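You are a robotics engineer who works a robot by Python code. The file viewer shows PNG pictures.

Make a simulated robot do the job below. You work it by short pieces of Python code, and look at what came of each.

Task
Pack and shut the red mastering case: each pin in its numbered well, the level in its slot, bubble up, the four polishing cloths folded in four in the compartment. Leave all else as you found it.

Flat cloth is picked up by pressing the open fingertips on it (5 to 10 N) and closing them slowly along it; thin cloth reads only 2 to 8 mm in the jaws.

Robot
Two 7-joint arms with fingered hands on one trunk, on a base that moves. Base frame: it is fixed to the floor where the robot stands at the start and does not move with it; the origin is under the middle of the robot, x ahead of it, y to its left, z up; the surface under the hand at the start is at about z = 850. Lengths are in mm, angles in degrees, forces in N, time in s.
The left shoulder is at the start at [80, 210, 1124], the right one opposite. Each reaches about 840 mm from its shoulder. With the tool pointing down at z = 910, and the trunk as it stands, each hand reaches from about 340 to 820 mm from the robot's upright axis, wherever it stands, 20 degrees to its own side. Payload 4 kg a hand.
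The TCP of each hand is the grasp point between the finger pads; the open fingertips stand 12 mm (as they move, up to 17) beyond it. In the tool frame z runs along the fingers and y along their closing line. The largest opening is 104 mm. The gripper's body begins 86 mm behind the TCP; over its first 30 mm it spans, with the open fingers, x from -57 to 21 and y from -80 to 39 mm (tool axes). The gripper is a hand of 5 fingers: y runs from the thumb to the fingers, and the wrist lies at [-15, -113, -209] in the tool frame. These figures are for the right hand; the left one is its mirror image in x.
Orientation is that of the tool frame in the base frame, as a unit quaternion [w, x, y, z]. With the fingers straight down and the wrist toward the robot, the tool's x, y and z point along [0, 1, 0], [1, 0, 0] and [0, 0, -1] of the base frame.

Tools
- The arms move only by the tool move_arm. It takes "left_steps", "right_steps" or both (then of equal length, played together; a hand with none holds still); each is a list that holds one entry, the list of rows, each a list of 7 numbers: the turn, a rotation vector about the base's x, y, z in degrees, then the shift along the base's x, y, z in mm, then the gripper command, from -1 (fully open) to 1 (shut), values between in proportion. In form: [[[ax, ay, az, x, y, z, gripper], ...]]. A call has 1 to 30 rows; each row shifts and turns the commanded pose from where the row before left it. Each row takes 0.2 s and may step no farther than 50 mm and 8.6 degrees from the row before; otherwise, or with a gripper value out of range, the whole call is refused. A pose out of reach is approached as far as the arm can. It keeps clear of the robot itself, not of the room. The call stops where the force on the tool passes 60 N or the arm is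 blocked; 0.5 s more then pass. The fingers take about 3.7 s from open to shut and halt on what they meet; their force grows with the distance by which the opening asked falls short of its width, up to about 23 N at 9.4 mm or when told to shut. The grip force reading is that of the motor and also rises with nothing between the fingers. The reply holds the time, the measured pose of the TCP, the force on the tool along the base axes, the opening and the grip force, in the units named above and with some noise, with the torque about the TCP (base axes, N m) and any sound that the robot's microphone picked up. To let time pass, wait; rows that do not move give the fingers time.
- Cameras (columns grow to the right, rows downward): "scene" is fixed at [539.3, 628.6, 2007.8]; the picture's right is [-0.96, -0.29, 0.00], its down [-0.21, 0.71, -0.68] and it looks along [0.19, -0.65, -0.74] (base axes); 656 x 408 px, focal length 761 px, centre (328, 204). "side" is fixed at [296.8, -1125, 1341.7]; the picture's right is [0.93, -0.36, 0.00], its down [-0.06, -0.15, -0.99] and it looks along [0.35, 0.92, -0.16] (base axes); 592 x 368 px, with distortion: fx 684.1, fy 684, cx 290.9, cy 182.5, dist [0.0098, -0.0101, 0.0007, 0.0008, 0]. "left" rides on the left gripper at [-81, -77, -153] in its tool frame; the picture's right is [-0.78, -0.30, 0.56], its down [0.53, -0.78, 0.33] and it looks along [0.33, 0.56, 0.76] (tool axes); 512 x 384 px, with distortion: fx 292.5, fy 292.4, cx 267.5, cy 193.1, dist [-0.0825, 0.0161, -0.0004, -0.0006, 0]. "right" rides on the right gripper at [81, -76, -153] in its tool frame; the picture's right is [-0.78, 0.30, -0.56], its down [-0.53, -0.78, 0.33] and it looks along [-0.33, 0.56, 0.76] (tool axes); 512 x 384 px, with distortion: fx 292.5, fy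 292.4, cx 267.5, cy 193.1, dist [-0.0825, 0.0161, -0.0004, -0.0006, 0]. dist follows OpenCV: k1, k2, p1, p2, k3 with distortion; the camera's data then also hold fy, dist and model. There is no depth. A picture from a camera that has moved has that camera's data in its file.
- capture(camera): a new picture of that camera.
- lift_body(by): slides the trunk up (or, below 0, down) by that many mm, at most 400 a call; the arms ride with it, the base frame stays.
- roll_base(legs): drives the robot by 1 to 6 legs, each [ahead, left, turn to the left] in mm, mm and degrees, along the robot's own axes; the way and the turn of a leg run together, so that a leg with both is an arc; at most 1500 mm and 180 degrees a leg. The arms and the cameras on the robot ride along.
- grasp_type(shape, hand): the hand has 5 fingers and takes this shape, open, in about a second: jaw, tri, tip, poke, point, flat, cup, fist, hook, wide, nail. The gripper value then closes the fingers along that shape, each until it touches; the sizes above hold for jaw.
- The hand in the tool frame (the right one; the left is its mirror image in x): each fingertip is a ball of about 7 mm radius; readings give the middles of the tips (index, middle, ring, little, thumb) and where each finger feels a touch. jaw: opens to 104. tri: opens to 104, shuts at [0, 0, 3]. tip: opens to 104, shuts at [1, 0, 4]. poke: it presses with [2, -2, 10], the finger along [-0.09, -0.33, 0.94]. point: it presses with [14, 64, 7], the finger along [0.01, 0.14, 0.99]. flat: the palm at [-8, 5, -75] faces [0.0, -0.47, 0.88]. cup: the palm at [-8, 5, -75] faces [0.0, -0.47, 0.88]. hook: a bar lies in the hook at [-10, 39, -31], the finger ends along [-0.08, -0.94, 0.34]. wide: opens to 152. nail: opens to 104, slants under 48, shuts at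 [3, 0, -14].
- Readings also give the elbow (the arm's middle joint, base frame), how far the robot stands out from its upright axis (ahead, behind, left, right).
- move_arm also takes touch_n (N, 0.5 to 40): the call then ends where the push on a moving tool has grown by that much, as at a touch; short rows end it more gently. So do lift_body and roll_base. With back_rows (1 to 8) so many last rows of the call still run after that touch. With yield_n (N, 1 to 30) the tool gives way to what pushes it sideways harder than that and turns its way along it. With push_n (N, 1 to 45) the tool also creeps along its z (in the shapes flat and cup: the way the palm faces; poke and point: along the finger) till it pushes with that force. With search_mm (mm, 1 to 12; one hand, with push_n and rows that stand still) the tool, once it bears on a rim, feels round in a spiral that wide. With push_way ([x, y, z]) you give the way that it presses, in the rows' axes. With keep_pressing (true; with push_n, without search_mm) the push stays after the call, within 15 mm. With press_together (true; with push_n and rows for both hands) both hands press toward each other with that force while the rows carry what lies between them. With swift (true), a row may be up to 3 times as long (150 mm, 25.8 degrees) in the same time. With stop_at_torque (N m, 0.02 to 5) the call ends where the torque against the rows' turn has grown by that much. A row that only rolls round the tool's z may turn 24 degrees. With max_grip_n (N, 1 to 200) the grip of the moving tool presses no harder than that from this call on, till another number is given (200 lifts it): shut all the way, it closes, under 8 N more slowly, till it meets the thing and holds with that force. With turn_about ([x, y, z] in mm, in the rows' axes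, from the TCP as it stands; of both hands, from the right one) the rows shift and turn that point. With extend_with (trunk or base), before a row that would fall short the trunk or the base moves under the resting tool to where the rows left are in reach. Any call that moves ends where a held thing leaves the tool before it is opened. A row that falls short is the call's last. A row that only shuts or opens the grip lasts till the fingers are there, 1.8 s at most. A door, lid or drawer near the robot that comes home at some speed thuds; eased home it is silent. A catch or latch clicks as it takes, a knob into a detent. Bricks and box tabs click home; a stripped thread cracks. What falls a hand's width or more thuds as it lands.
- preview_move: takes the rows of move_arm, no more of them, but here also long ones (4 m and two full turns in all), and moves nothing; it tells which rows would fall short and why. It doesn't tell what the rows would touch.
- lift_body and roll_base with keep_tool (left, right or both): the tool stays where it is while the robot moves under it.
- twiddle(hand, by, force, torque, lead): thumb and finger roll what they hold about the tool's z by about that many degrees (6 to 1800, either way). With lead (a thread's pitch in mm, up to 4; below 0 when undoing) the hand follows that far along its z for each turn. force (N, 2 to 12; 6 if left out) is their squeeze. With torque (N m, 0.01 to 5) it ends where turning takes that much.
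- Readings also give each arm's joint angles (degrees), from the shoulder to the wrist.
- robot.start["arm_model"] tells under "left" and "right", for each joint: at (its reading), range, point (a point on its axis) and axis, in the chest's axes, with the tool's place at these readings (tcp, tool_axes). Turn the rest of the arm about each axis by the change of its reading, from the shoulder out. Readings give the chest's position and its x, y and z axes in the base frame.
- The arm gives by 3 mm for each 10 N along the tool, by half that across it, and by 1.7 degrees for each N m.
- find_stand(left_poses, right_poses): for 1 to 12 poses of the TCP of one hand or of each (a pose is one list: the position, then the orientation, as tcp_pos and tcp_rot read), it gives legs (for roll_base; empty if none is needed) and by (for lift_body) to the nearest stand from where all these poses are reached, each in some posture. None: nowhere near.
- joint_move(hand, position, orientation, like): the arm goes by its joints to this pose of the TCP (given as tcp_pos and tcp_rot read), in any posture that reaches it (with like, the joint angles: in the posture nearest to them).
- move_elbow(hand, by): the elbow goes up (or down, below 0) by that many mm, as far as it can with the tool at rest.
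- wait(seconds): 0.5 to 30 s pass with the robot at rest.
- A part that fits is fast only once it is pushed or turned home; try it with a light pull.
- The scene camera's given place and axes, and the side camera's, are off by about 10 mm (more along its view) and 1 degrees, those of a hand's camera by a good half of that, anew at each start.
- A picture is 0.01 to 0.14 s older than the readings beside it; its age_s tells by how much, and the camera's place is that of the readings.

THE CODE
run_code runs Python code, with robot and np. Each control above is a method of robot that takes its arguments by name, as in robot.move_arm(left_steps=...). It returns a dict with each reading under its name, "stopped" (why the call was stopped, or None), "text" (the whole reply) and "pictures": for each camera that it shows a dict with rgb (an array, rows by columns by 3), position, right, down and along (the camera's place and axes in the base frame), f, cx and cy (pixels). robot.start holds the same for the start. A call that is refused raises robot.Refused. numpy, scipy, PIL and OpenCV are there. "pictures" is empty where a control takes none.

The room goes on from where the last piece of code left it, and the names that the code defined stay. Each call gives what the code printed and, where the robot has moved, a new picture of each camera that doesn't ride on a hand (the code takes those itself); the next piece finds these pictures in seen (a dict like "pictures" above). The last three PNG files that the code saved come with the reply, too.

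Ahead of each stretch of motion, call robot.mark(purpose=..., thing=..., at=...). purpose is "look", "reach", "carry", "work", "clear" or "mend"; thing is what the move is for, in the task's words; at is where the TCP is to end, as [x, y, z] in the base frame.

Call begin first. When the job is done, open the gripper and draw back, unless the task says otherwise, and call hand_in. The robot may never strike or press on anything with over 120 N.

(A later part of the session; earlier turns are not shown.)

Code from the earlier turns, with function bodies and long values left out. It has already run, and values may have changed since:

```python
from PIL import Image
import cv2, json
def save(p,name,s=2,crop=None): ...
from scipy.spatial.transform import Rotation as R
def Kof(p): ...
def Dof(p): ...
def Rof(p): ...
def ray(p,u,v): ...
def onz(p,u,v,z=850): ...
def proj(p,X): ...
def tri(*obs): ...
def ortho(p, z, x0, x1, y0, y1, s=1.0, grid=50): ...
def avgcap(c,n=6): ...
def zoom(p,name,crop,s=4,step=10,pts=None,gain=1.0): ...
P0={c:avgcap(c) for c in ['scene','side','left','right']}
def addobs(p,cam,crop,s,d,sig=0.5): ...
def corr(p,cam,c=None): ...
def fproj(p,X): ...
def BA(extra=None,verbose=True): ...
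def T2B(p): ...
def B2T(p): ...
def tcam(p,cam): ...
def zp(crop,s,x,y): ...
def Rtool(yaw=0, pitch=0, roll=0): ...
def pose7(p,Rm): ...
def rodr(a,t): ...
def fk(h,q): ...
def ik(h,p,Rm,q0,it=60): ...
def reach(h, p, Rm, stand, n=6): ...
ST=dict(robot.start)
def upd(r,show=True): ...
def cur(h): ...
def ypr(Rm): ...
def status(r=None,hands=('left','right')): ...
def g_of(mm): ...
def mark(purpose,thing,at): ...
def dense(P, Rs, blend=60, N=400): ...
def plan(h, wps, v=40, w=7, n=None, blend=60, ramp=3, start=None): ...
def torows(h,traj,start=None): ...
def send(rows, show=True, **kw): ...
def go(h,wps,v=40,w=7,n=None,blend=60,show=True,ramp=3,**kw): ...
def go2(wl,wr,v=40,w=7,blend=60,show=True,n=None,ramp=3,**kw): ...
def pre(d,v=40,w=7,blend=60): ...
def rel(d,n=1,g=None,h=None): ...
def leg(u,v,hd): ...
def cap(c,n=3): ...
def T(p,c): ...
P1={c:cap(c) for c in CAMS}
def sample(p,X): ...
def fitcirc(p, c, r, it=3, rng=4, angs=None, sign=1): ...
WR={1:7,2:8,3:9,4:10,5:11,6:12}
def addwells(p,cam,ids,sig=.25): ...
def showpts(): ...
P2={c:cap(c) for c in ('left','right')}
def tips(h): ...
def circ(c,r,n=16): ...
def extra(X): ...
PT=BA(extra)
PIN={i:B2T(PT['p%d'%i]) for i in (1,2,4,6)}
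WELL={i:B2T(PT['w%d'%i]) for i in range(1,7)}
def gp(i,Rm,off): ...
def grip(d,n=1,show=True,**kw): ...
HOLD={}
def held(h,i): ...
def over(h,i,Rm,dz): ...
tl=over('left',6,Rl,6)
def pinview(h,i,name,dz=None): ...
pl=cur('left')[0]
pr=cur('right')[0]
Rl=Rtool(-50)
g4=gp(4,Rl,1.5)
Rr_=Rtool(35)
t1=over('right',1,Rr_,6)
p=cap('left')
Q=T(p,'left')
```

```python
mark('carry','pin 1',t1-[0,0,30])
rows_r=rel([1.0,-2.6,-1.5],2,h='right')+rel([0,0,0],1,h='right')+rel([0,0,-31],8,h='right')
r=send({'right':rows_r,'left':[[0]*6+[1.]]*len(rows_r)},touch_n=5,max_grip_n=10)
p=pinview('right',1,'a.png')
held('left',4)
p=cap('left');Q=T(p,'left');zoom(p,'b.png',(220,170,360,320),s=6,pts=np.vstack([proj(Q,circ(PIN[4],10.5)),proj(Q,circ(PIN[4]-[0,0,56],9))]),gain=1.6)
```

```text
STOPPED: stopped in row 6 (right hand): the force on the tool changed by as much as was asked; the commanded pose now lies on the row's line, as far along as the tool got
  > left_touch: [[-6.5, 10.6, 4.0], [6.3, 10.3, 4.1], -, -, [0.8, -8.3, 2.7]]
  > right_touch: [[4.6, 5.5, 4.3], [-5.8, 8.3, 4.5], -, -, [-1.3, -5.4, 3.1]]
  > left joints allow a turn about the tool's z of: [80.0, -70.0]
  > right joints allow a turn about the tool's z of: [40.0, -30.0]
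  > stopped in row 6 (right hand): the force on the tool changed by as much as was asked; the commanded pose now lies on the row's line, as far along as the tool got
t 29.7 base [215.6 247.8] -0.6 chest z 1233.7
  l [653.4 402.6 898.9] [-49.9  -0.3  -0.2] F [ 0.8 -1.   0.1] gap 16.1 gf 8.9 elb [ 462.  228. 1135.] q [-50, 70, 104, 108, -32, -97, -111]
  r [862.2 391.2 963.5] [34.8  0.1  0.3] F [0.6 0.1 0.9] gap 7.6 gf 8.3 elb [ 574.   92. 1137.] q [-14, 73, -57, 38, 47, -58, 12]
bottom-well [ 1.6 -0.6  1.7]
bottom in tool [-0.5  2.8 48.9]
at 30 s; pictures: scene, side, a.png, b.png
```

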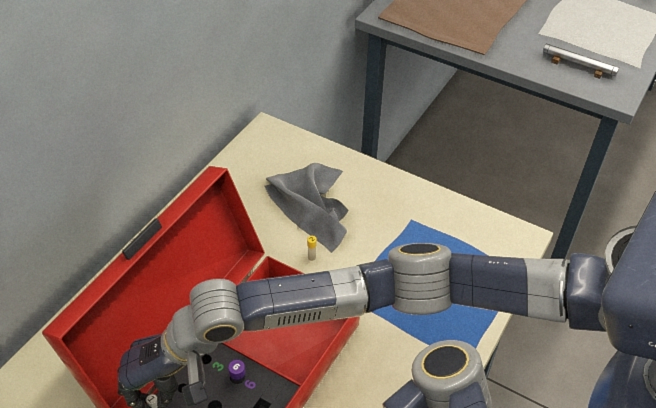

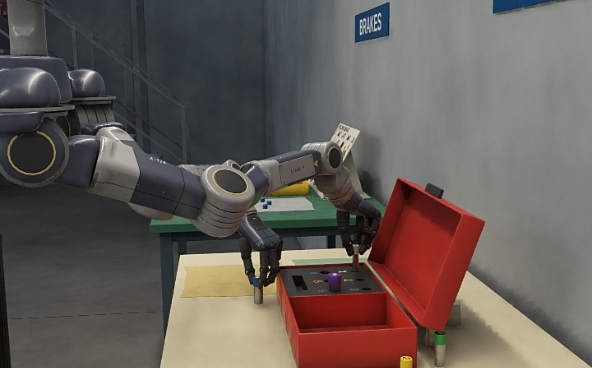

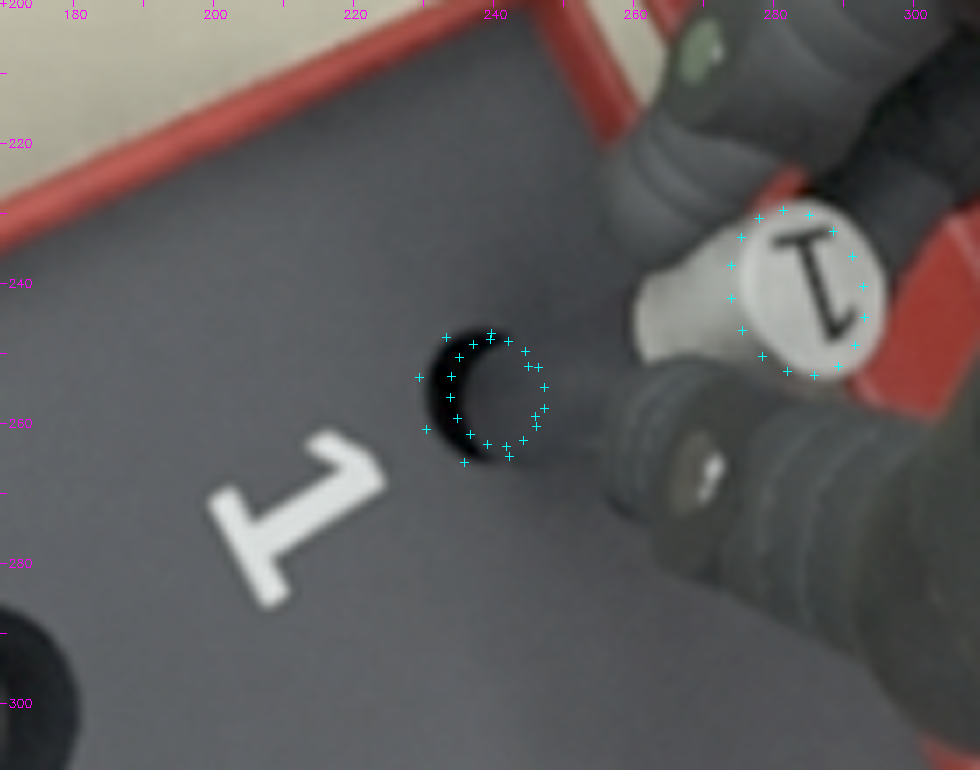

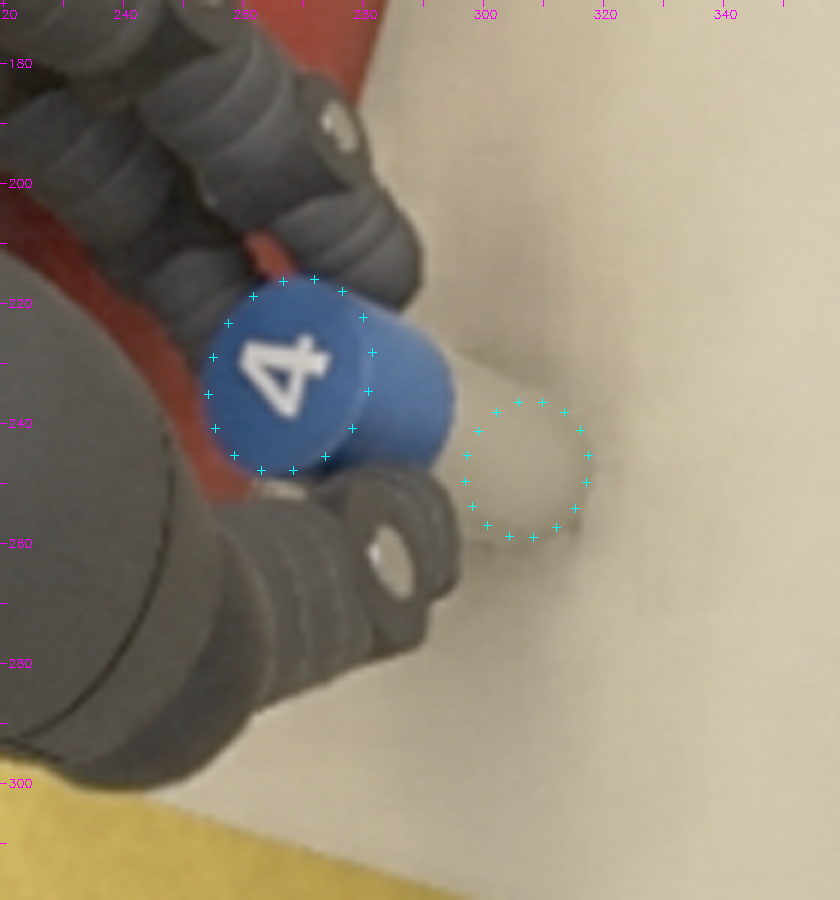

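```python
p=cap('right');Q=T(p,'right');tp,Rm=cur('right');b=tp+Rm@HOLD['right']
bb=onz(Q,*(proj(Q,b)[0]+[2.1,.5]),b[2]);ww=onz(Q,*(proj(Q,WELL[1])[0]+[1.1,.3]),WELL[1][2]);d=ww-bb;print(bb,ww,d)
rows_r=rel([d[0],d[1],0],1,h='right')+rel([0,0,0],1,h='right')+rel([0,0,-28],8,h='right')
r=send({'right':rows_r},touch_n=5)
p=pinview('right',1,'a.png')
```

```text
[865.5 390.5 914.9] [863.2 391.6 913.2] [-2.3  1.1 -1.7]
  > left_touch: [[-5.8, 10.1, 4.3], [5.2, 10.5, 3.4], -, -, [-0.3, -10.0, 3.7]]
  > right_touch: [[5.5, 5.6, 4.0], [-5.7, 6.6, 2.0], -, -, [-1.6, -6.3, 3.0]]
  > right joints allow a turn about the tool's z of: [40.0, -30.0]
t 32.2 base [215.6 247.8] -0.6 chest z 1233.8
  l [653.2 402.1 899.3] [-49.9  -0.2  -0.2] F [ 0.  -0.9  0.2] gap 15.4 gf 10.0 elb [ 462.  228. 1135.] q [-50, 70, 104, 108, -32, -97, -111]
  r [859.6 392.7 937.8] [34.8  0.4  0.3] F [ 1.  -0.5  3.9] gap 8.5 gf 10.2 elb [ 569.   92. 1124.] q [-15, 71, -57, 37, 46, -55, 12]
bottom-well [ -0.9   1.  -24. ]
at 32 s; pictures: scene, side, a.png
```

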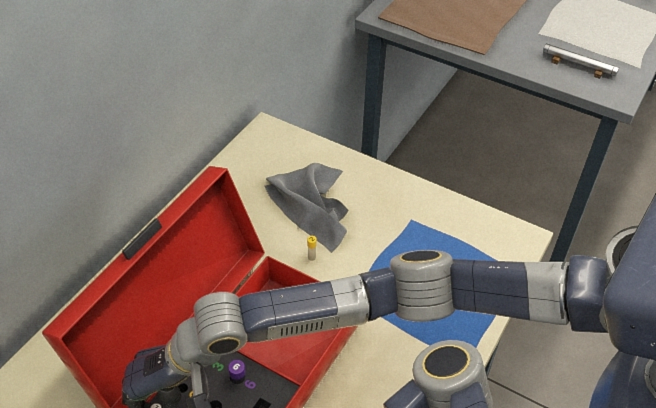

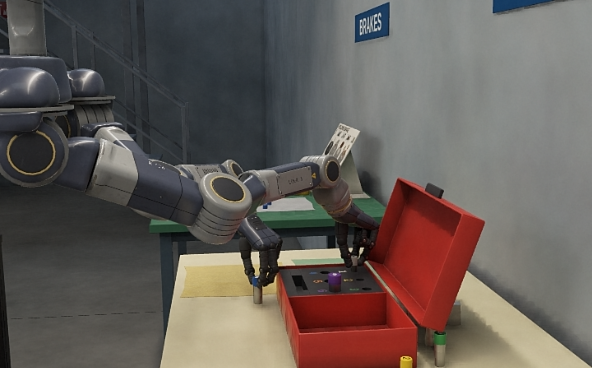

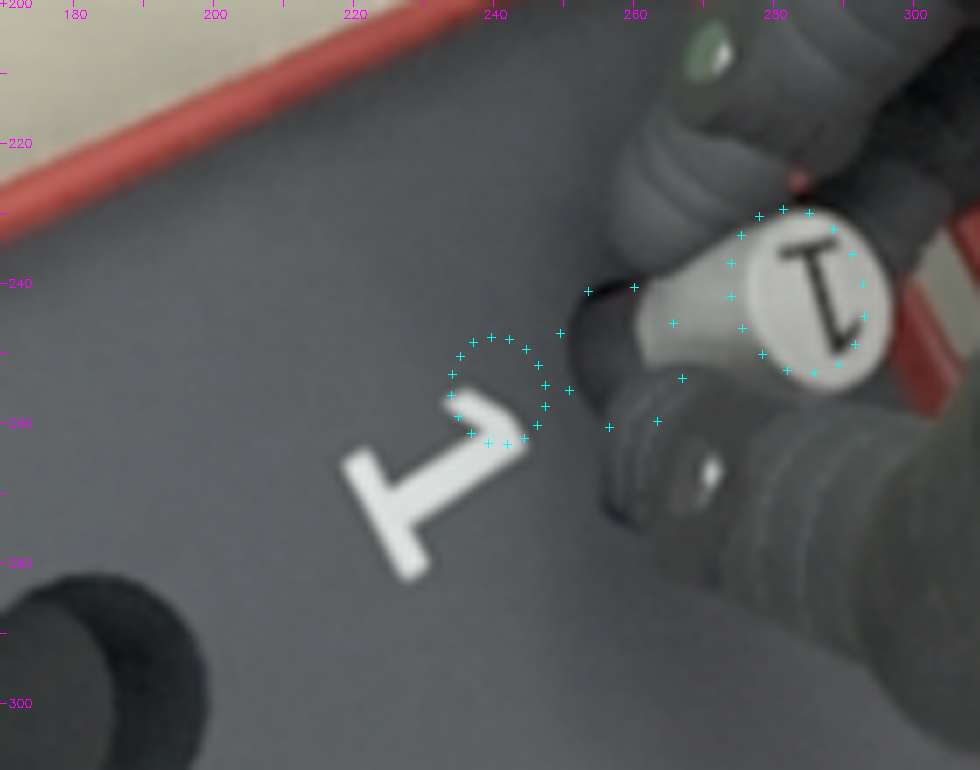

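```python
pl=cur('left')[0];pr=cur('right')[0]
mark('clear','pin 1',pr+[0,0,50])
grip({'right':g_of(26)},show=False)
Rr_=Rtool(25);g2=gp(2,Rr_,1.5)
Rl=Rtool(-35);t4=over('left',4,Rl,5)
mark('reach','pin 2',g2)
r=go('right',[(np.r_[pr[:2],995],None,32),([850,200,1000],Rtool(30)),(np.r_[g2[:2],1000],Rr_),(g2+[0,0,45],)],v=40,blend=45,show=False)
g2=gp(2,Rr_,1.5)
mark('carry','pin 4',t4)
r=go2([(np.r_[pl[:2],1000],),(np.r_[t4[:2],1000],Rl),(t4,)],[(g2,)],v=30,blend=45)
print(t4,g2)
p=pinview('left',4,'a.png')
p=cap('right');Q=T(p,'right');zoom(p,'b.png',(190,170,330,320),s=6,pts=np.vstack([proj(Q,circ(PIN[2],8.5))]),gain=1.6);save(p,'c.png')
```

```text
> left_touch: [[-6.7, 10.5, 3.6], [6.4, 9.0, 2.7], -, -, [0.4, -9.6, 3.3]]
  > left joints allow a turn about the tool's z of: [100.0, -170.0]
  > right joints allow a turn about the tool's z of: [130.0, -50.0]
t 42.6 base [215.6 247.8] -0.6 chest z 1233.5
  l [796.7 394.3 967.2] [-35.2  -0.1   0. ] F [-0.7 -0.3  0. ] gap 15.9 gf 10.3 elb [ 507.  250. 1181.] q [-41, 80, 90, 85, -43, -82, -82]
  r [852.5 -52.3 898.8] [25.   0.5  0.1] F [ 0.8 -0.3  0.4] gap 31.1 gf 0.1 elb [ 457. -133. 1048.] q [42, 54, -52, 61, 56, -64, -26]
[796.6 394.3 967.1] [852.2 -51.7 899. ]
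bottom-well [0.1 0.1 5.1]
at 43 s; pictures: scene, side, a.png, b.png, c.png
```

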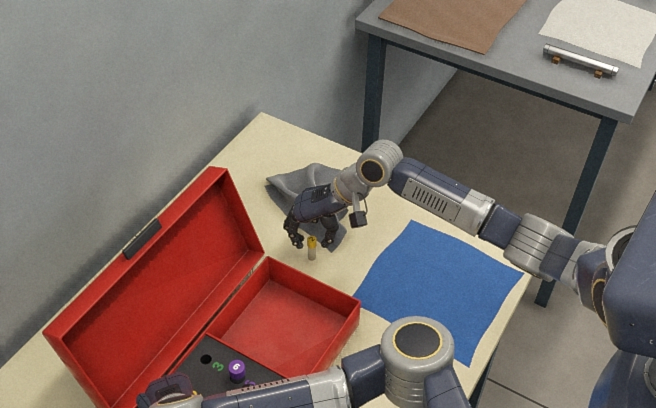

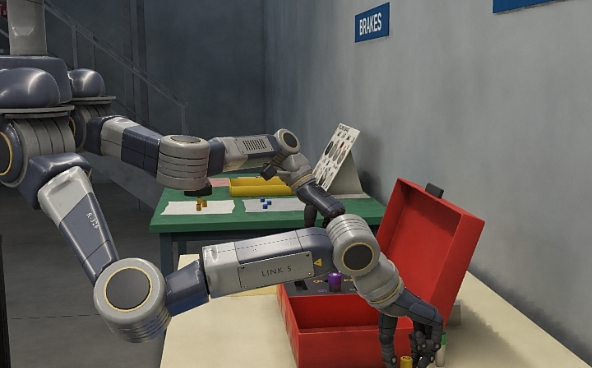

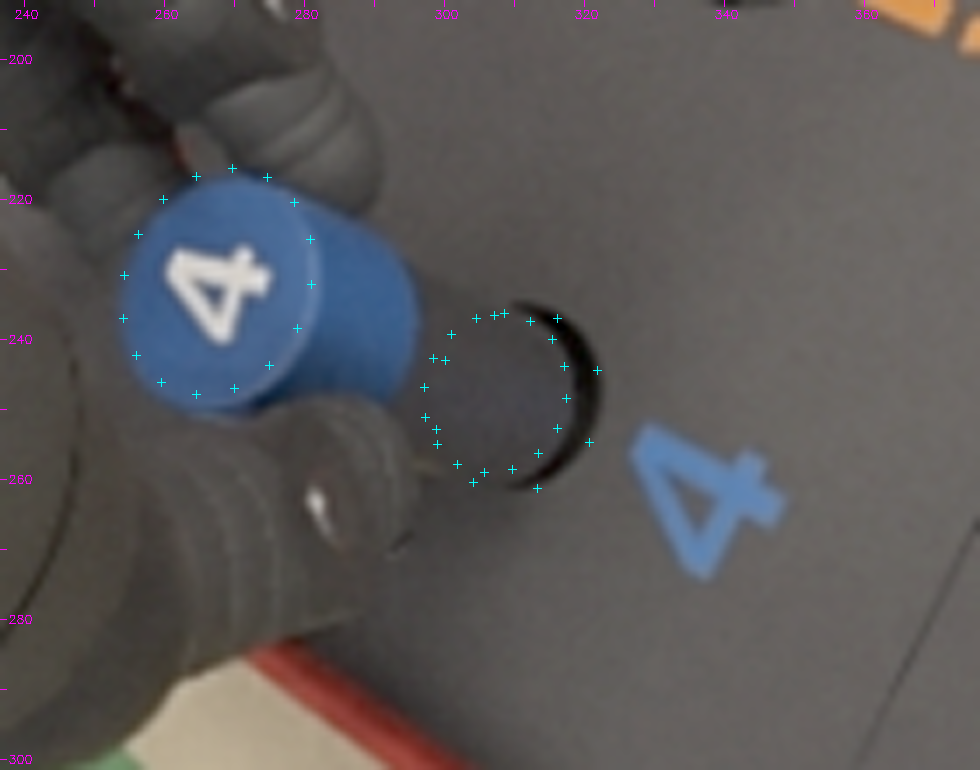

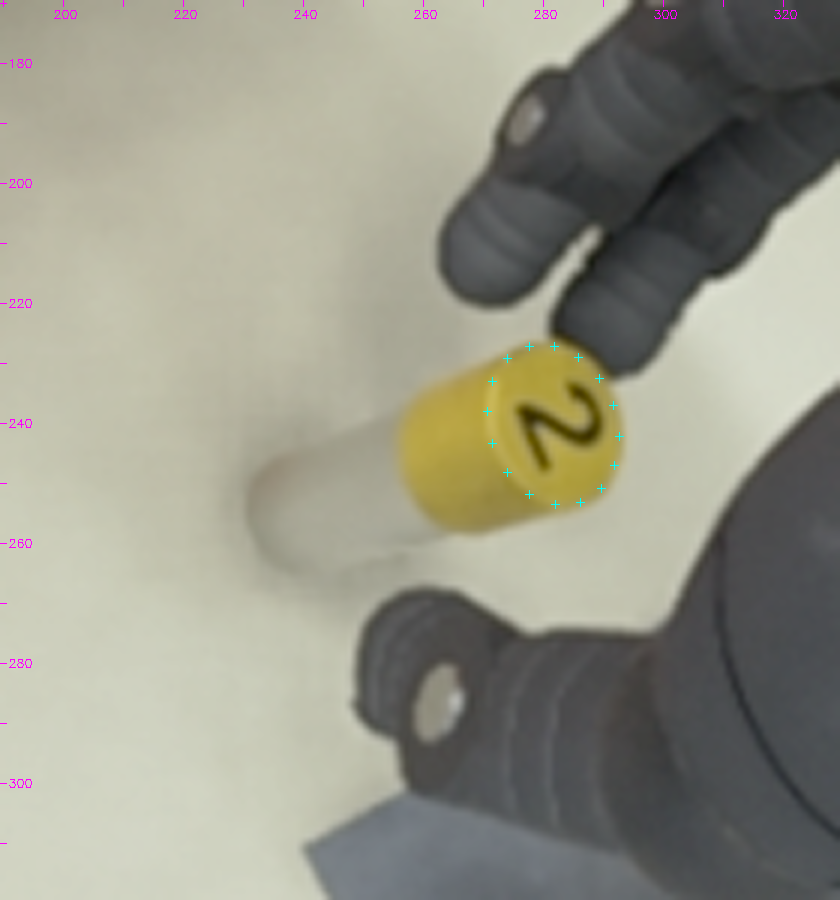

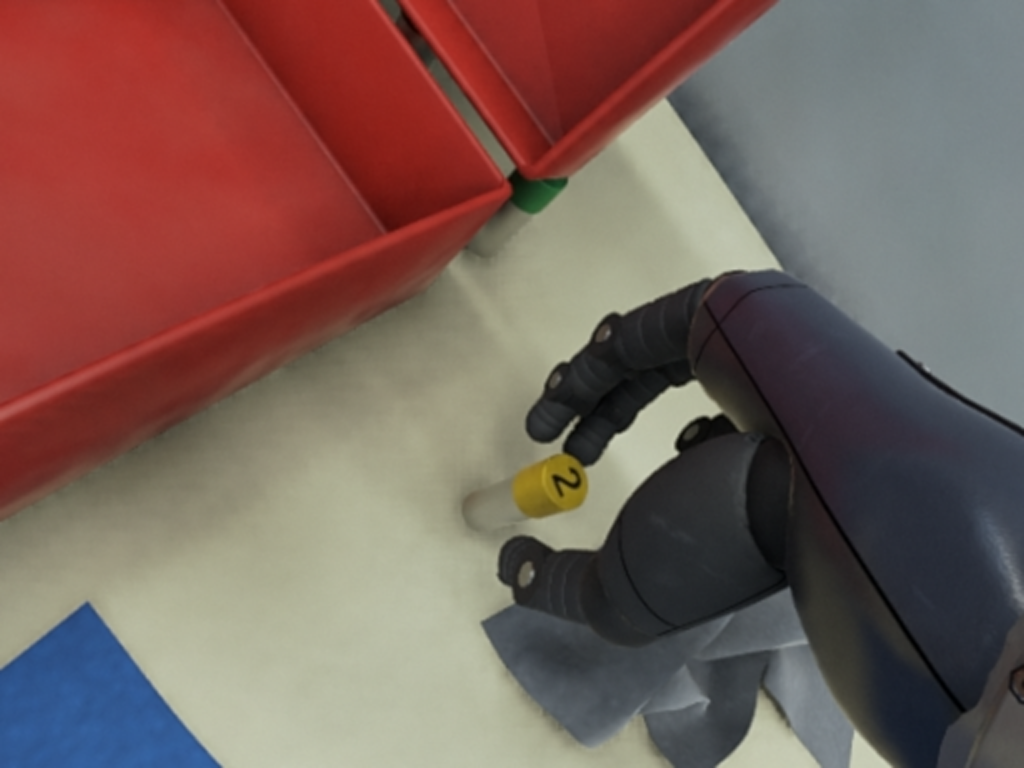

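```python
mark('carry','pin 4',t4-[0,0,29])
rows_l=rel([0.5,0.2,-2],1,h='left')+rel([0,0,-29],8,h='left')
r=send({'left':rows_l,'right':[[0]*6+[1.]]*len(rows_l)},touch_n=5,max_grip_n=10)
p=pinview('left',4,'a.png')
held('right',2)
p=cap('right');Q=T(p,'right');zoom(p,'b.png',(190,170,330,320),s=6,pts=np.vstack([proj(Q,circ(PIN[2],8.5)),proj(Q,circ(PIN[2]-[0,0,56],7))]),gain=1.6)
```

```text
STOPPED: stopped in row 9 (left hand): the force on the tool changed by as much as was asked; the commanded pose now lies on the row's line, as far along as the tool got
  > left_touch: [[-7.0, 10.8, 3.8], [6.2, 10.2, 3.4], -, -, [-0.1, -10.3, 3.0]]
  > right_touch: [[5.6, 7.1, 4.6], [-5.5, 6.9, 4.0], -, -, [-0.1, -9.4, 5.0]]
  > left joints allow a turn about the tool's z of: [100.0, -170.0]
  > right joints allow a turn about the tool's z of: [130.0, -50.0]
  > stopped in row 9 (left hand): the force on the tool changed by as much as was asked; the commanded pose now lies on the row's line, as far along as the tool got
t 45.2 base [215.6 247.8] -0.6 chest z 1233.2
  l [797.2 394.1 938.8] [-35.2  -0.    0. ] F [ 0.4 -0.7  2.8] gap 15.4 gf 9.8 elb [ 506.  253. 1169.] q [-40, 77, 93, 84, -41, -80, -84]
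  r [852.5 -51.6 898.9] [25.   0.4  0. ] F [ 0.1 -0.2  0.7] gap 6.7 gf 7.4 elb [ 458. -133. 1048.] q [42, 54, -52, 61, 56, -64, -26]
bottom-well [  0.6  -0.2 -23.3]
bottom in tool [ 0.   0.8 48.9]
at 45 s; pictures: scene, side, a.png, b.png
```

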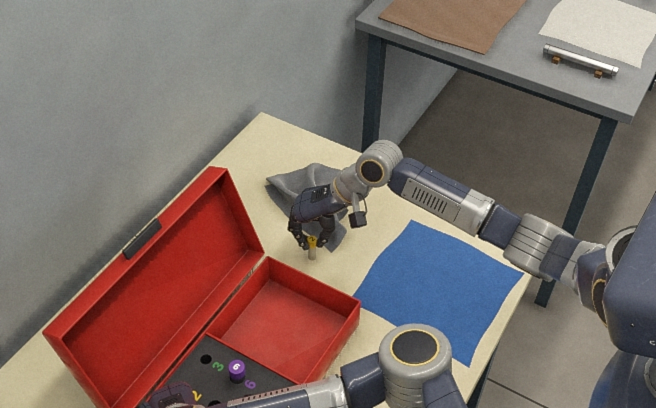

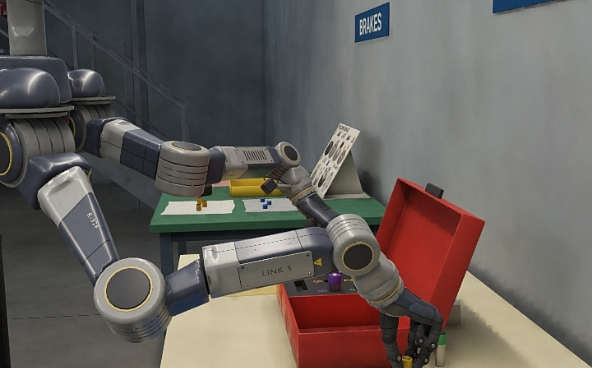

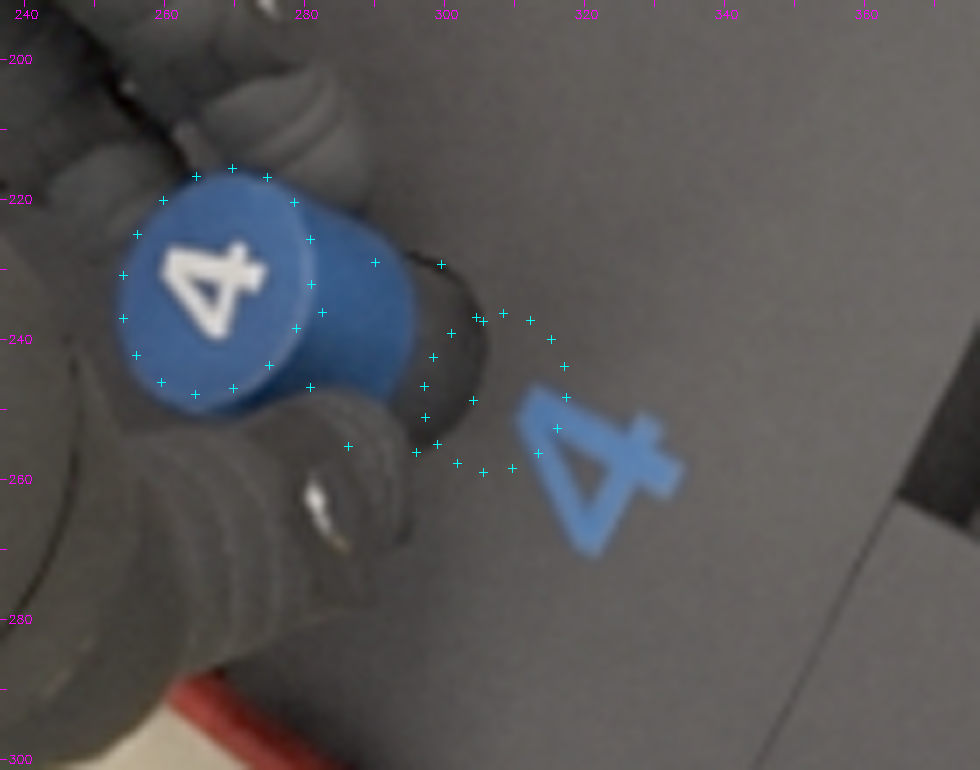

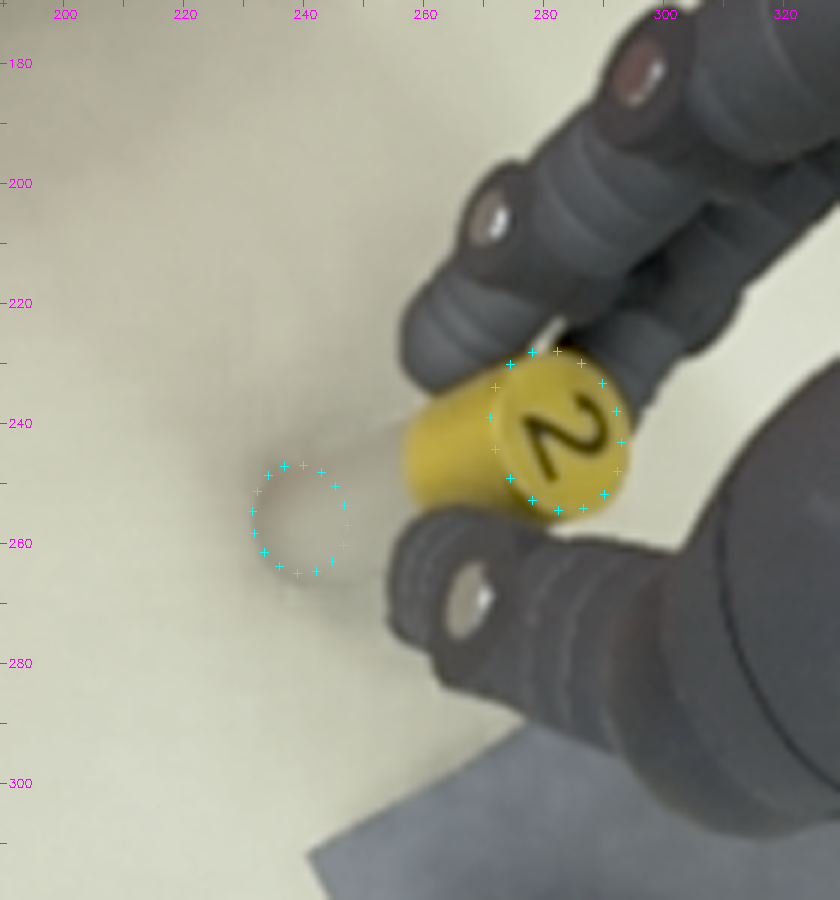

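```python
pl=cur('left')[0];pr=cur('right')[0]
mark('clear','pin 4',[750,520,1110])
grip({'left':g_of(32)},show=False)
Rr_=Rtool(30);t2=over('right',2,Rr_,5)
mark('carry','pin 2',t2)
r=go2([(np.r_[pl[:2],1010],None,40),([750,520,1110],Rtool(-20))],[(np.r_[pr[:2],1020],),(np.r_[t2[:2],1020],Rr_),(t2,)],v=36,blend=45)
print(t2)
p=pinview('right',2,'a.png');save(p,'b.png');P4l=cap('left');save(P4l,'c.png')
```

```text
> right_touch: [[6.5, 7.5, 4.8], [-6.3, 8.2, 2.9], -, -, [0.2, -7.7, 2.8]]
  > left joints allow a turn about the tool's z of: [80.0, -170.0]
  > right joints allow a turn about the tool's z of: [70.0, -50.0]
t 51.5 base [215.6 247.8] -0.6 chest z 1234.0
  l [ 749.5  518.9 1110.1] [-20.1   0.1   0.1] F [0.3 0.5 0.5] gap 40.2 gf 0.1 elb [ 548.  294. 1254.] q [-29, 95, 76, 96, -58, -99, -80]
  r [862.5 330.  967. ] [29.9  0.3 -0.2] F [-0.1  1.1 -2. ] gap 7.8 gf 9.8 elb [ 570.   41. 1114.] q [-4, 69, -56, 51, 42, -64, 17]
[862.  329.8 967.1]
bottom-well [0.8 0.2 4.9]
at 52 s; pictures: scene, side, a.png, b.png, c.png
```

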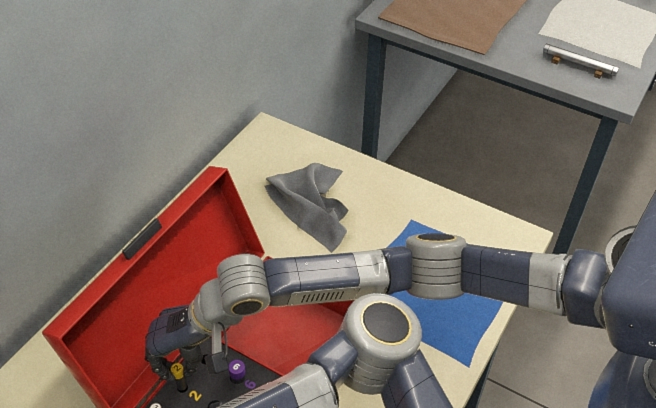

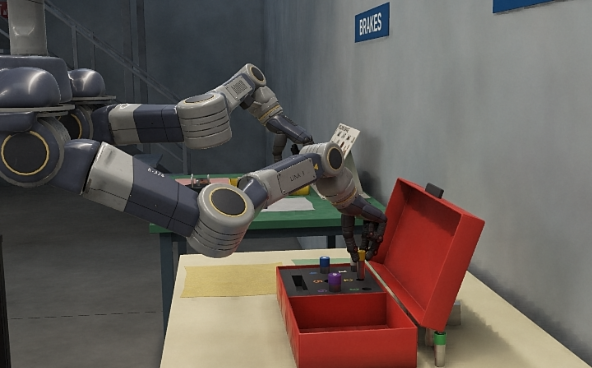

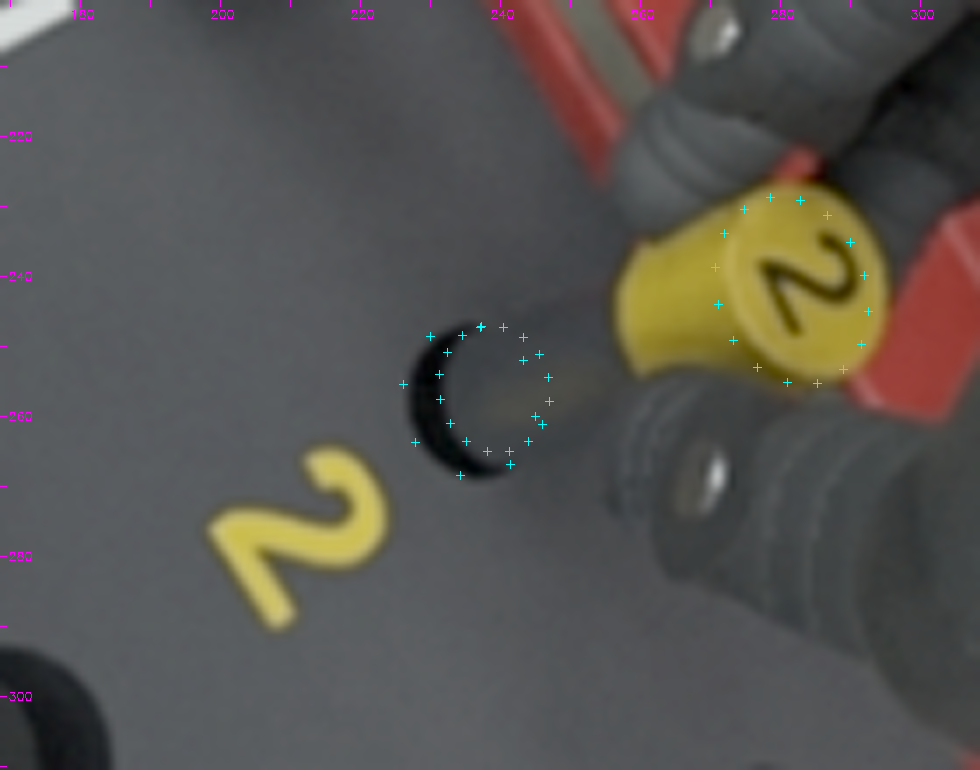

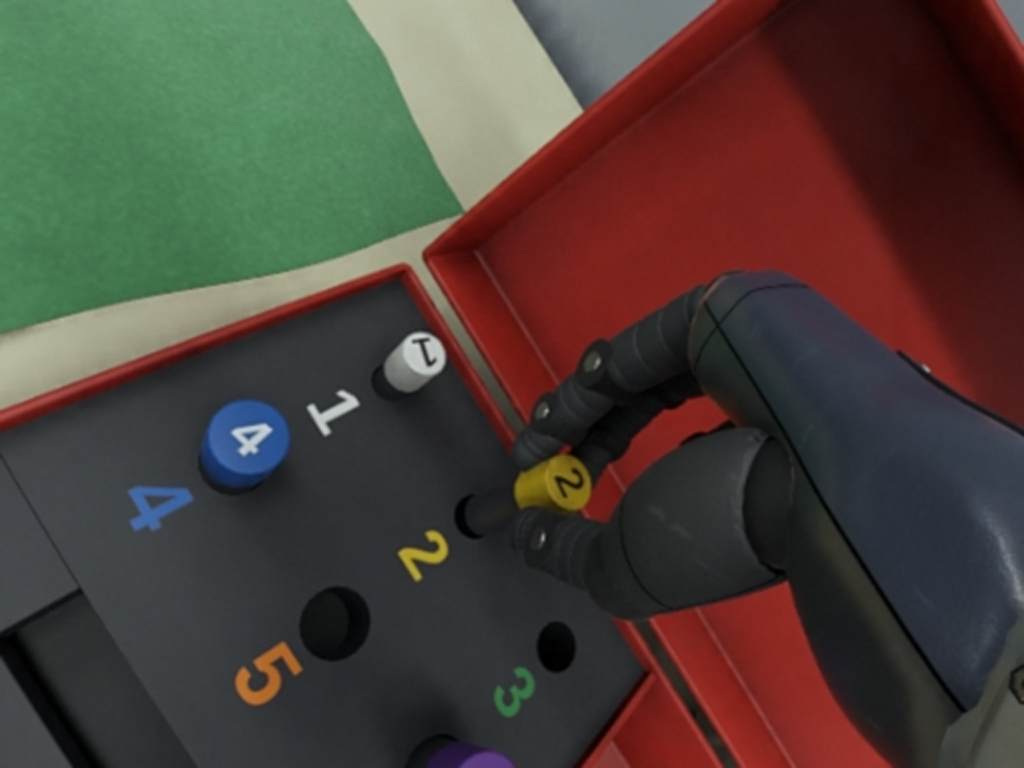

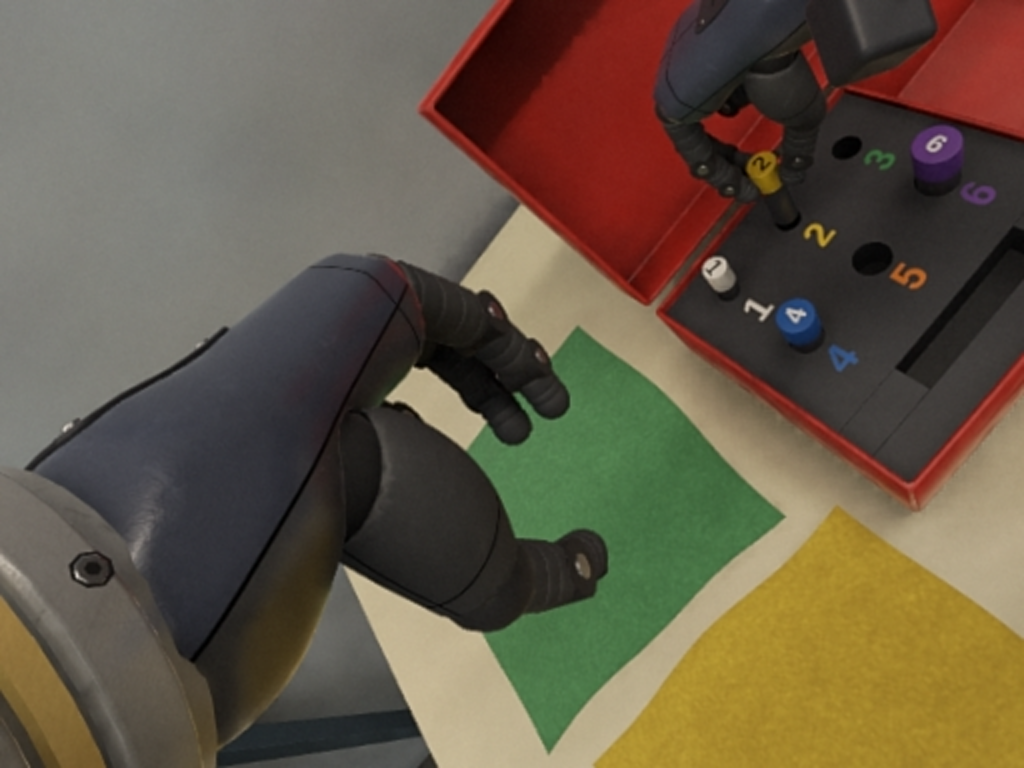

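```python
mark('carry','pin 2',t2-[0,0,29])
r=send({'right':rel([-0.5,-0.5,-2],1,h='right')+rel([0,0,-29],8,h='right')},touch_n=5)
p=pinview('right',2,'a.png')
S=T(P0['side'],'side');Sc=T(P0['scene'],'scene')
for n in ('FL','FR','BL','BR','lidBL','lidBR','lidFL','lidFR','lidFRt','t_FL','t_FR','t_BR'): print(n,B2T(PT[n]))
print(tri((Sc,*zp((110,205),14,192,655)),(S,*zp((410,170),18,330,232))))
print(tri((Sc,*zp((110,205),14,660,190)),(S,*zp((410,170),18,565,350))))
print(tri((Sc,*zp((110,205),14,730,310)),(S,*zp((410,170),18,510,500))))
print(tri((Sc,*zp((110,205),14,262,770)),(S,*zp((410,170),18,268,375))))
L1=T(P1['left'],'left')
print('slot',[onz(L1,*zp((262,90),4,x,y),913.2) for x,y in [(665,685),(943,537),(985,593),(697,740)]])
print('p3',onz(S,439.3,364.8),onz(T(P2['right'],'right'),*zp((40,0),5,783,175)),'p5',onz(S,430.0,344.3),'level',onz(S,459.7,324.3))
```

```text
STOPPED: stopped in row 9 (right hand): the force on the tool changed by as much as was asked; the commanded pose now lies on the row's line, as far along as the tool got
  > right_touch: [[6.2, 7.2, 4.3], [-5.7, 7.4, 3.8], -, -, [1.4, -9.0, 3.4]]
  > right joints allow a turn about the tool's z of: [70.0, -50.0]
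  > stopped in row 9 (right hand): the force on the tool changed by as much as was asked; the commanded pose now lies on the row's line, as far along as the tool got
t 54.1 base [215.6 247.8] -0.6 chest z 1234.2
  l [ 749.6  519.2 1109.8] [-20.1   0.1   0.1] F [-0.4  0.7  0.5] gap 40.2 gf 0.1 elb [ 549.  295. 1254.] q [-29, 95, 76, 96, -58, -99, -80]
  r [862.2 329.  938.6] [29.9  0.1 -0.2] F [1.3 0.5 0.8] gap 8.7 gf 9.9 elb [ 566.   39. 1105.] q [-4, 66, -59, 50, 41, -60, 17]
bottom-well [  0.4  -0.9 -23.5]
FL [696.7 432.  920.1]
FR [697.5  35.  919.9]
BL [894.8 433.2 919.7]
BR [896.6  35.9 920. ]
lidBL [901.  432.4 923.9]
lidBR [902.8  35.3 923.8]
lidFL [ 967.3  431.6 1109. ]
lidFR [ 968.9   33.9 1110.4]
lidFRt [1007.3   35.8 1096.3]
t_FL [465.7 827.7 849.9]
t_FR [ 468.3 -362.4  850. ]
t_BR [1186.8 -362.   850. ]
(array([ 986.5,  273.2, 1122.9]), [0.3, 0.3])
(array([ 986.7,  194.5, 1123.1]), [0.3, 0.3])
(array([ 980.4,  194.3, 1107.1]), [0.5, 0.5])
(array([ 980.1,  273.4, 1107.3]), [0.4, 0.4])
slot [array([745.9, 380.6, 913.2]), array([746. , 278.6, 913.2]), array([724.5, 279.7, 913.2]), array([724.7, 381.6, 913.2])]
p3 [937.5  38.5 850. ] [942.   45.2 850. ] p5 [949.1 125.6 850. ] level [1036.7  213.7  850. ]
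at 54 s; pictures: scene, side, a.png
```

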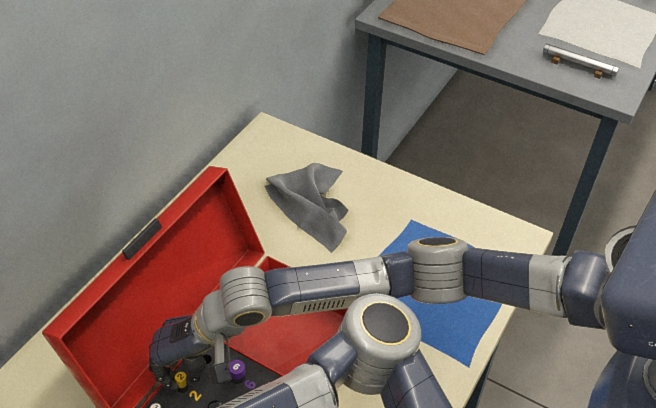

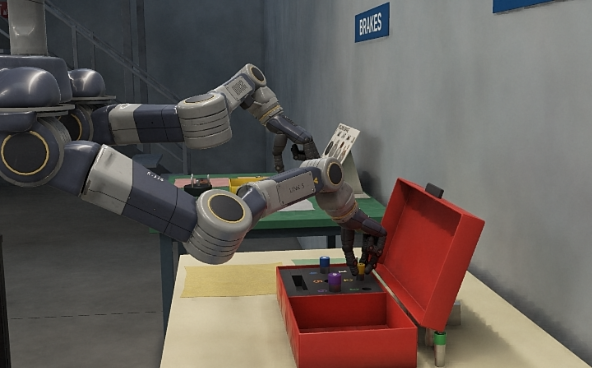

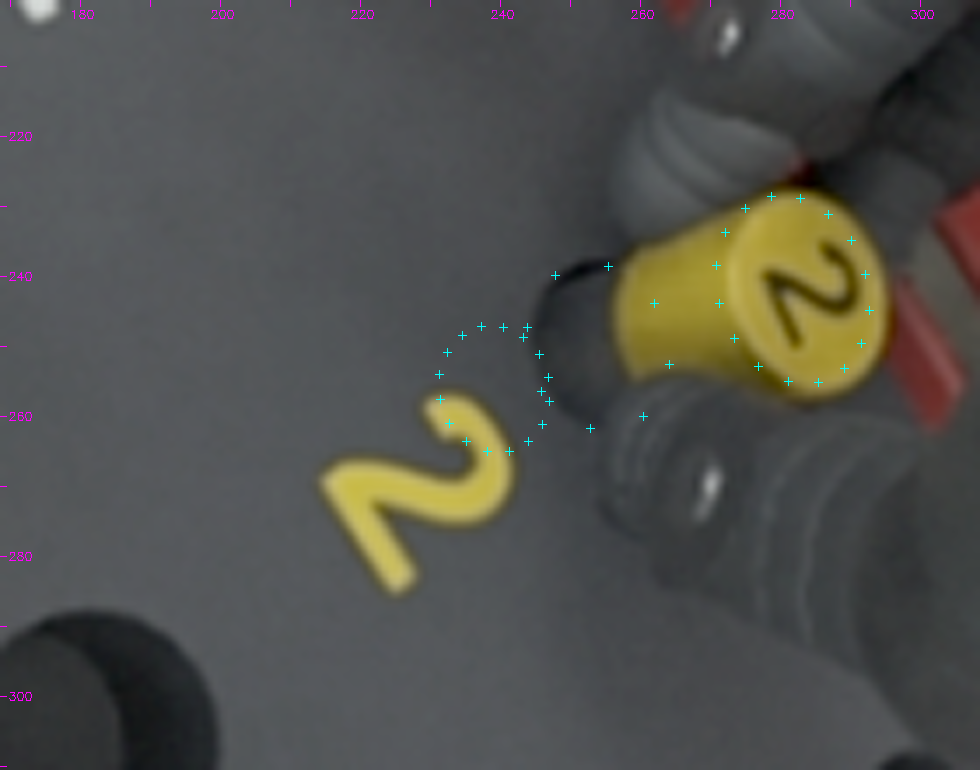

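```python
HINGE=np.array([900.,234.,920.])
def lidpt(al,t,n,v=0):
    a=np.radians(al);return HINGE+t*np.array([-np.cos(a),0,np.sin(a)])+n*np.array([np.sin(a),0,np.cos(a)])+[0,v,0]
def lidpose(al,pitch,t=210.5,n=15.5,v=0):
    Rm=Rtool(0,pitch);return lidpt(al,t,n,v)-Rm[:,2]*3.2,Rm
for v in (188,248,308): 
    o,d=ray(S,8,300);print('column',o+d*(v-o[1])/d[1])
def chain(h,poses,stand,q0):
    Rz=R.from_euler('z',stand[2],degrees=True).as_matrix();c=np.array([stand[0],stand[1],stand[3]]);q=np.array(q0,float);out=[]
    for p,Rm in poses:
        q,e=ik(h,Rz.T@(np.array(p,float)-c),Rz.T@Rm,q,150);pts=fk(h,q)[2]@Rz.T+c;print('   ',h[0],np.round(p),ypr(Rm),'err',round(e,1),'q',np.round(q),'elb',np.round(pts[3]))
for st in [(320,200,20,1234),(330,180,15,1234)]:
    print(st)
    chain('left',[lidpose(a,np.interp(a,[12,110],[55,0])) for a in (109.7,90,70,50,30,12)],st,ST['left_joint angles'])
    chain('right',[([880,-80,1000],Rtool(70)),([940,42,899],Rtool(85)),([949,126,899],Rtool(85)),([995,222,890],Rtool(90)),([820,-40,899],Rtool(45)),([863,268,950],Rtool(40)),([799,330,950],Rtool(40)),([735,330,950],Rtool(0))],st,ST['right_joint angles'])
```

```text
column [201.4 188.  950. ]
column [182.8 248.  930.5]
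column [164.3 308.  911.1]
(320, 200, 20, 1234)
    l [ 986.  234. 1116.] [0.  0.2 0. ] err 0.0 q [-46.  95.  66.  18. -75. -66.  10.] elb [ 581.  276. 1254.]
    l [ 915.  234. 1134.] [ 0.  11.2  0. ] err 0.2 q [-72.  87.  67.  65. -68. -62. -11.] elb [ 490.  178. 1212.]
    l [ 841.  234. 1126.] [ 0.  22.4  0. ] err 0.1 q [-91.  77.  69.  93. -59. -55. -21.] elb [ 399.  144. 1162.]
    l [ 775.  234. 1094.] [ 0.  33.7  0. ] err 0.0 q [-107.   53.   69.  112.  -47.  -50.  -11.] elb [ 316.  189. 1047.]
    l [ 723.  234. 1041.] [ 0.  44.9  0. ] err 0.0 q [-107.    6.   44.  117.  -56.  -56.   42.] elb [308. 406. 934.]
    l [695. 234. 981.] [ 0. 55.  0.] err 0.0 q [-107.  -11.   30.  109.  -81.  -59.   81.] elb [307. 501. 944.]
    r [ 880  -80 1000] [70. -0.  0.] err 0.0 q [ 78.  60. -51.  75.  83. -99. -62.] elb [ 586. -195. 1076.]
    r [940  42 899] [85. -0.  0.] err 0.0 q [ 56.  58. -57.  57.  81. -86. -76.] elb [ 653. -131. 1065.]
    r [949 126 899] [85. -0.  0.] err 0.2 q [ 47.  58. -58.  58.  80. -81. -67.] elb [ 677.  -98. 1065.]
    r [995 222 890] [90. -0.  0.] err 0.1 q [ 25.  67. -55.  31.  84. -75. -76.] elb [ 733.   -8. 1106.]
    r [820 -40 899] [45. -0.  0.] err 0.1 q [ 99.  34. -67. 101.  60. -85. -43.] elb [ 478. -130.  981.]
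    r [863 268 950] [40. -0.  0.] err 0.0 q [ 38.  47. -64.  98.  34. -79.  18.] elb [ 660.  -53. 1023.]
    r [799 330 950] [40. -0.  0.] err 0.0 q [ 27.  45. -67. 102.  26. -84.  32.] elb [ 668.  -15. 1019.]
    r [735 330 950] [ 0. -0.  0.] err 0.2 q [   6.   42.  -65.  105.    2. -115.   76.] elb [ 658.   58. 1007.]
(330, 180, 15, 1234)
    l [ 986.  234. 1116.] [0.  0.2 0. ] err 0.1 q [-50.  92.  68.  39. -73. -68.  -3.] elb [ 585.  217. 1240.]
    l [ 915.  234. 1134.] [ 0.  11.2  0. ] err 0.0 q [-71.  87.  68.  76. -66. -64. -18.] elb [ 502.  146. 1209.]
    l [ 841.  234. 1126.] [ 0.  22.4  0. ] err 0.1 q [-89.  77.  70. 102. -56. -58. -26.] elb [ 412.  119. 1160.]
    l [ 775.  234. 1094.] [ 0.  33.7  0. ] err 0.0 q [-107.   51.   72.  120.  -44.  -52.  -14.] elb [ 324.  175. 1041.]
    l [ 723.  234. 1041.] [ 0.  44.9  0. ] err 0.1 q [-107.   -4.   43.  124.  -56.  -62.   48.] elb [338. 437. 936.]
    l [695. 234. 981.] [ 0. 55.  0.] err 0.0 q [-107.  -20.   27.  114.  -81.  -67.   85.] elb [345. 523. 958.]
    r [ 880  -80 1000] [70. -0.  0.] err 0.0 q [ 71.  60. -52.  78.  83. -97. -58.] elb [ 589. -219. 1073.]
    r [940  42 899] [85. -0.  0.] err 0.1 q [ 48.  58. -57.  57.  81. -84. -73.] elb [ 658. -151. 1066.]
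    r [949 126 899] [85. -0.  0.] err 0.2 q [ 38.  59. -58.  56.  80. -78. -65.] elb [ 683. -114. 1070.]
    r [995 222 890] [90. -0.  0.] err 0.0 q [ 14.  69. -54.  24.  86. -73. -77.] elb [ 735.  -11. 1117.]
    r [820 -40 899] [45. -0.  0.] err 0.0 q [ 91.  33. -69. 103.  57. -83. -38.] elb [ 480. -161.  980.]
    r [863 268 950] [40. -0.  0.] err 0.1 q [ 27.  49. -63.  93.  34. -78.  21.] elb [ 672.  -65. 1033.]
    r [799 330 950] [40. -0.  0.] err 0.0 q [ 16.  49. -66.  97.  26. -82.  35.] elb [ 679.  -23. 1031.]
    r [735 330 950] [ 0. -0.  0.] err 0.2 q [  -4.   46.  -63.   98.    5. -113.   79.] elb [ 663.   51. 1021.]
at 54 s; pictures: none, as the robot has not moved
```

```python
def planeview(p,O,ex,ey,xr,yr,s=5,gain=1.8,grid=10):
    xs=np.arange(xr[0],xr[1],1/s);ys=np.arange(yr[0],yr[1],1/s);XX,YY=np.meshgrid(xs,ys)
    uv=proj(p,(np.array(O)+XX[...,None]*ex+YY[...,None]*ey).reshape(-1,3)).reshape(*XX.shape,2).astype(np.float32)
    im=cv2.remap(p['rgb'],uv[...,0],uv[...,1],cv2.INTER_CUBIC);im=np.ascontiguousarray((255*(im/255.)**(1/gain)).astype(np.uint8))
    for x in np.arange(np.ceil(xr[0]/grid)*grid,xr[1],grid):
        for y in np.arange(np.ceil(yr[0]/grid)*grid,yr[1],grid): cv2.circle(im,(int((x-xr[0])*s),int((y-yr[0])*s)),1,(0,255,255),-1)
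        if x%(2*grid)==0: cv2.putText(im,str(int(x)),(int((x-xr[0])*s)-8,12),0,.4,(255,0,255),1)
    for y in np.arange(np.ceil(yr[0]/grid)*grid,yr[1],2*grid): cv2.putText(im,str(int(y)),(2,int((y-yr[0])*s)+4),0,.4,(255,0,255),1)
    return im
tp,Rm=cur('right');ps=T(cap('side',8),'side')
Image.fromarray(planeview(ps,tp,Rm[:,1],Rm[:,2],(-120,80),(-160,30),gain=2.2)).save('a.png')
pl_=T(cap('left',6),'left')
Image.fromarray(planeview(pl_,tp+9*Rm[:,0],Rm[:,1],Rm[:,2],(-120,80),(-160,30),gain=2.2)).save('b.png')
```

```text
at 54 s; pictures: a.png, b.png
```

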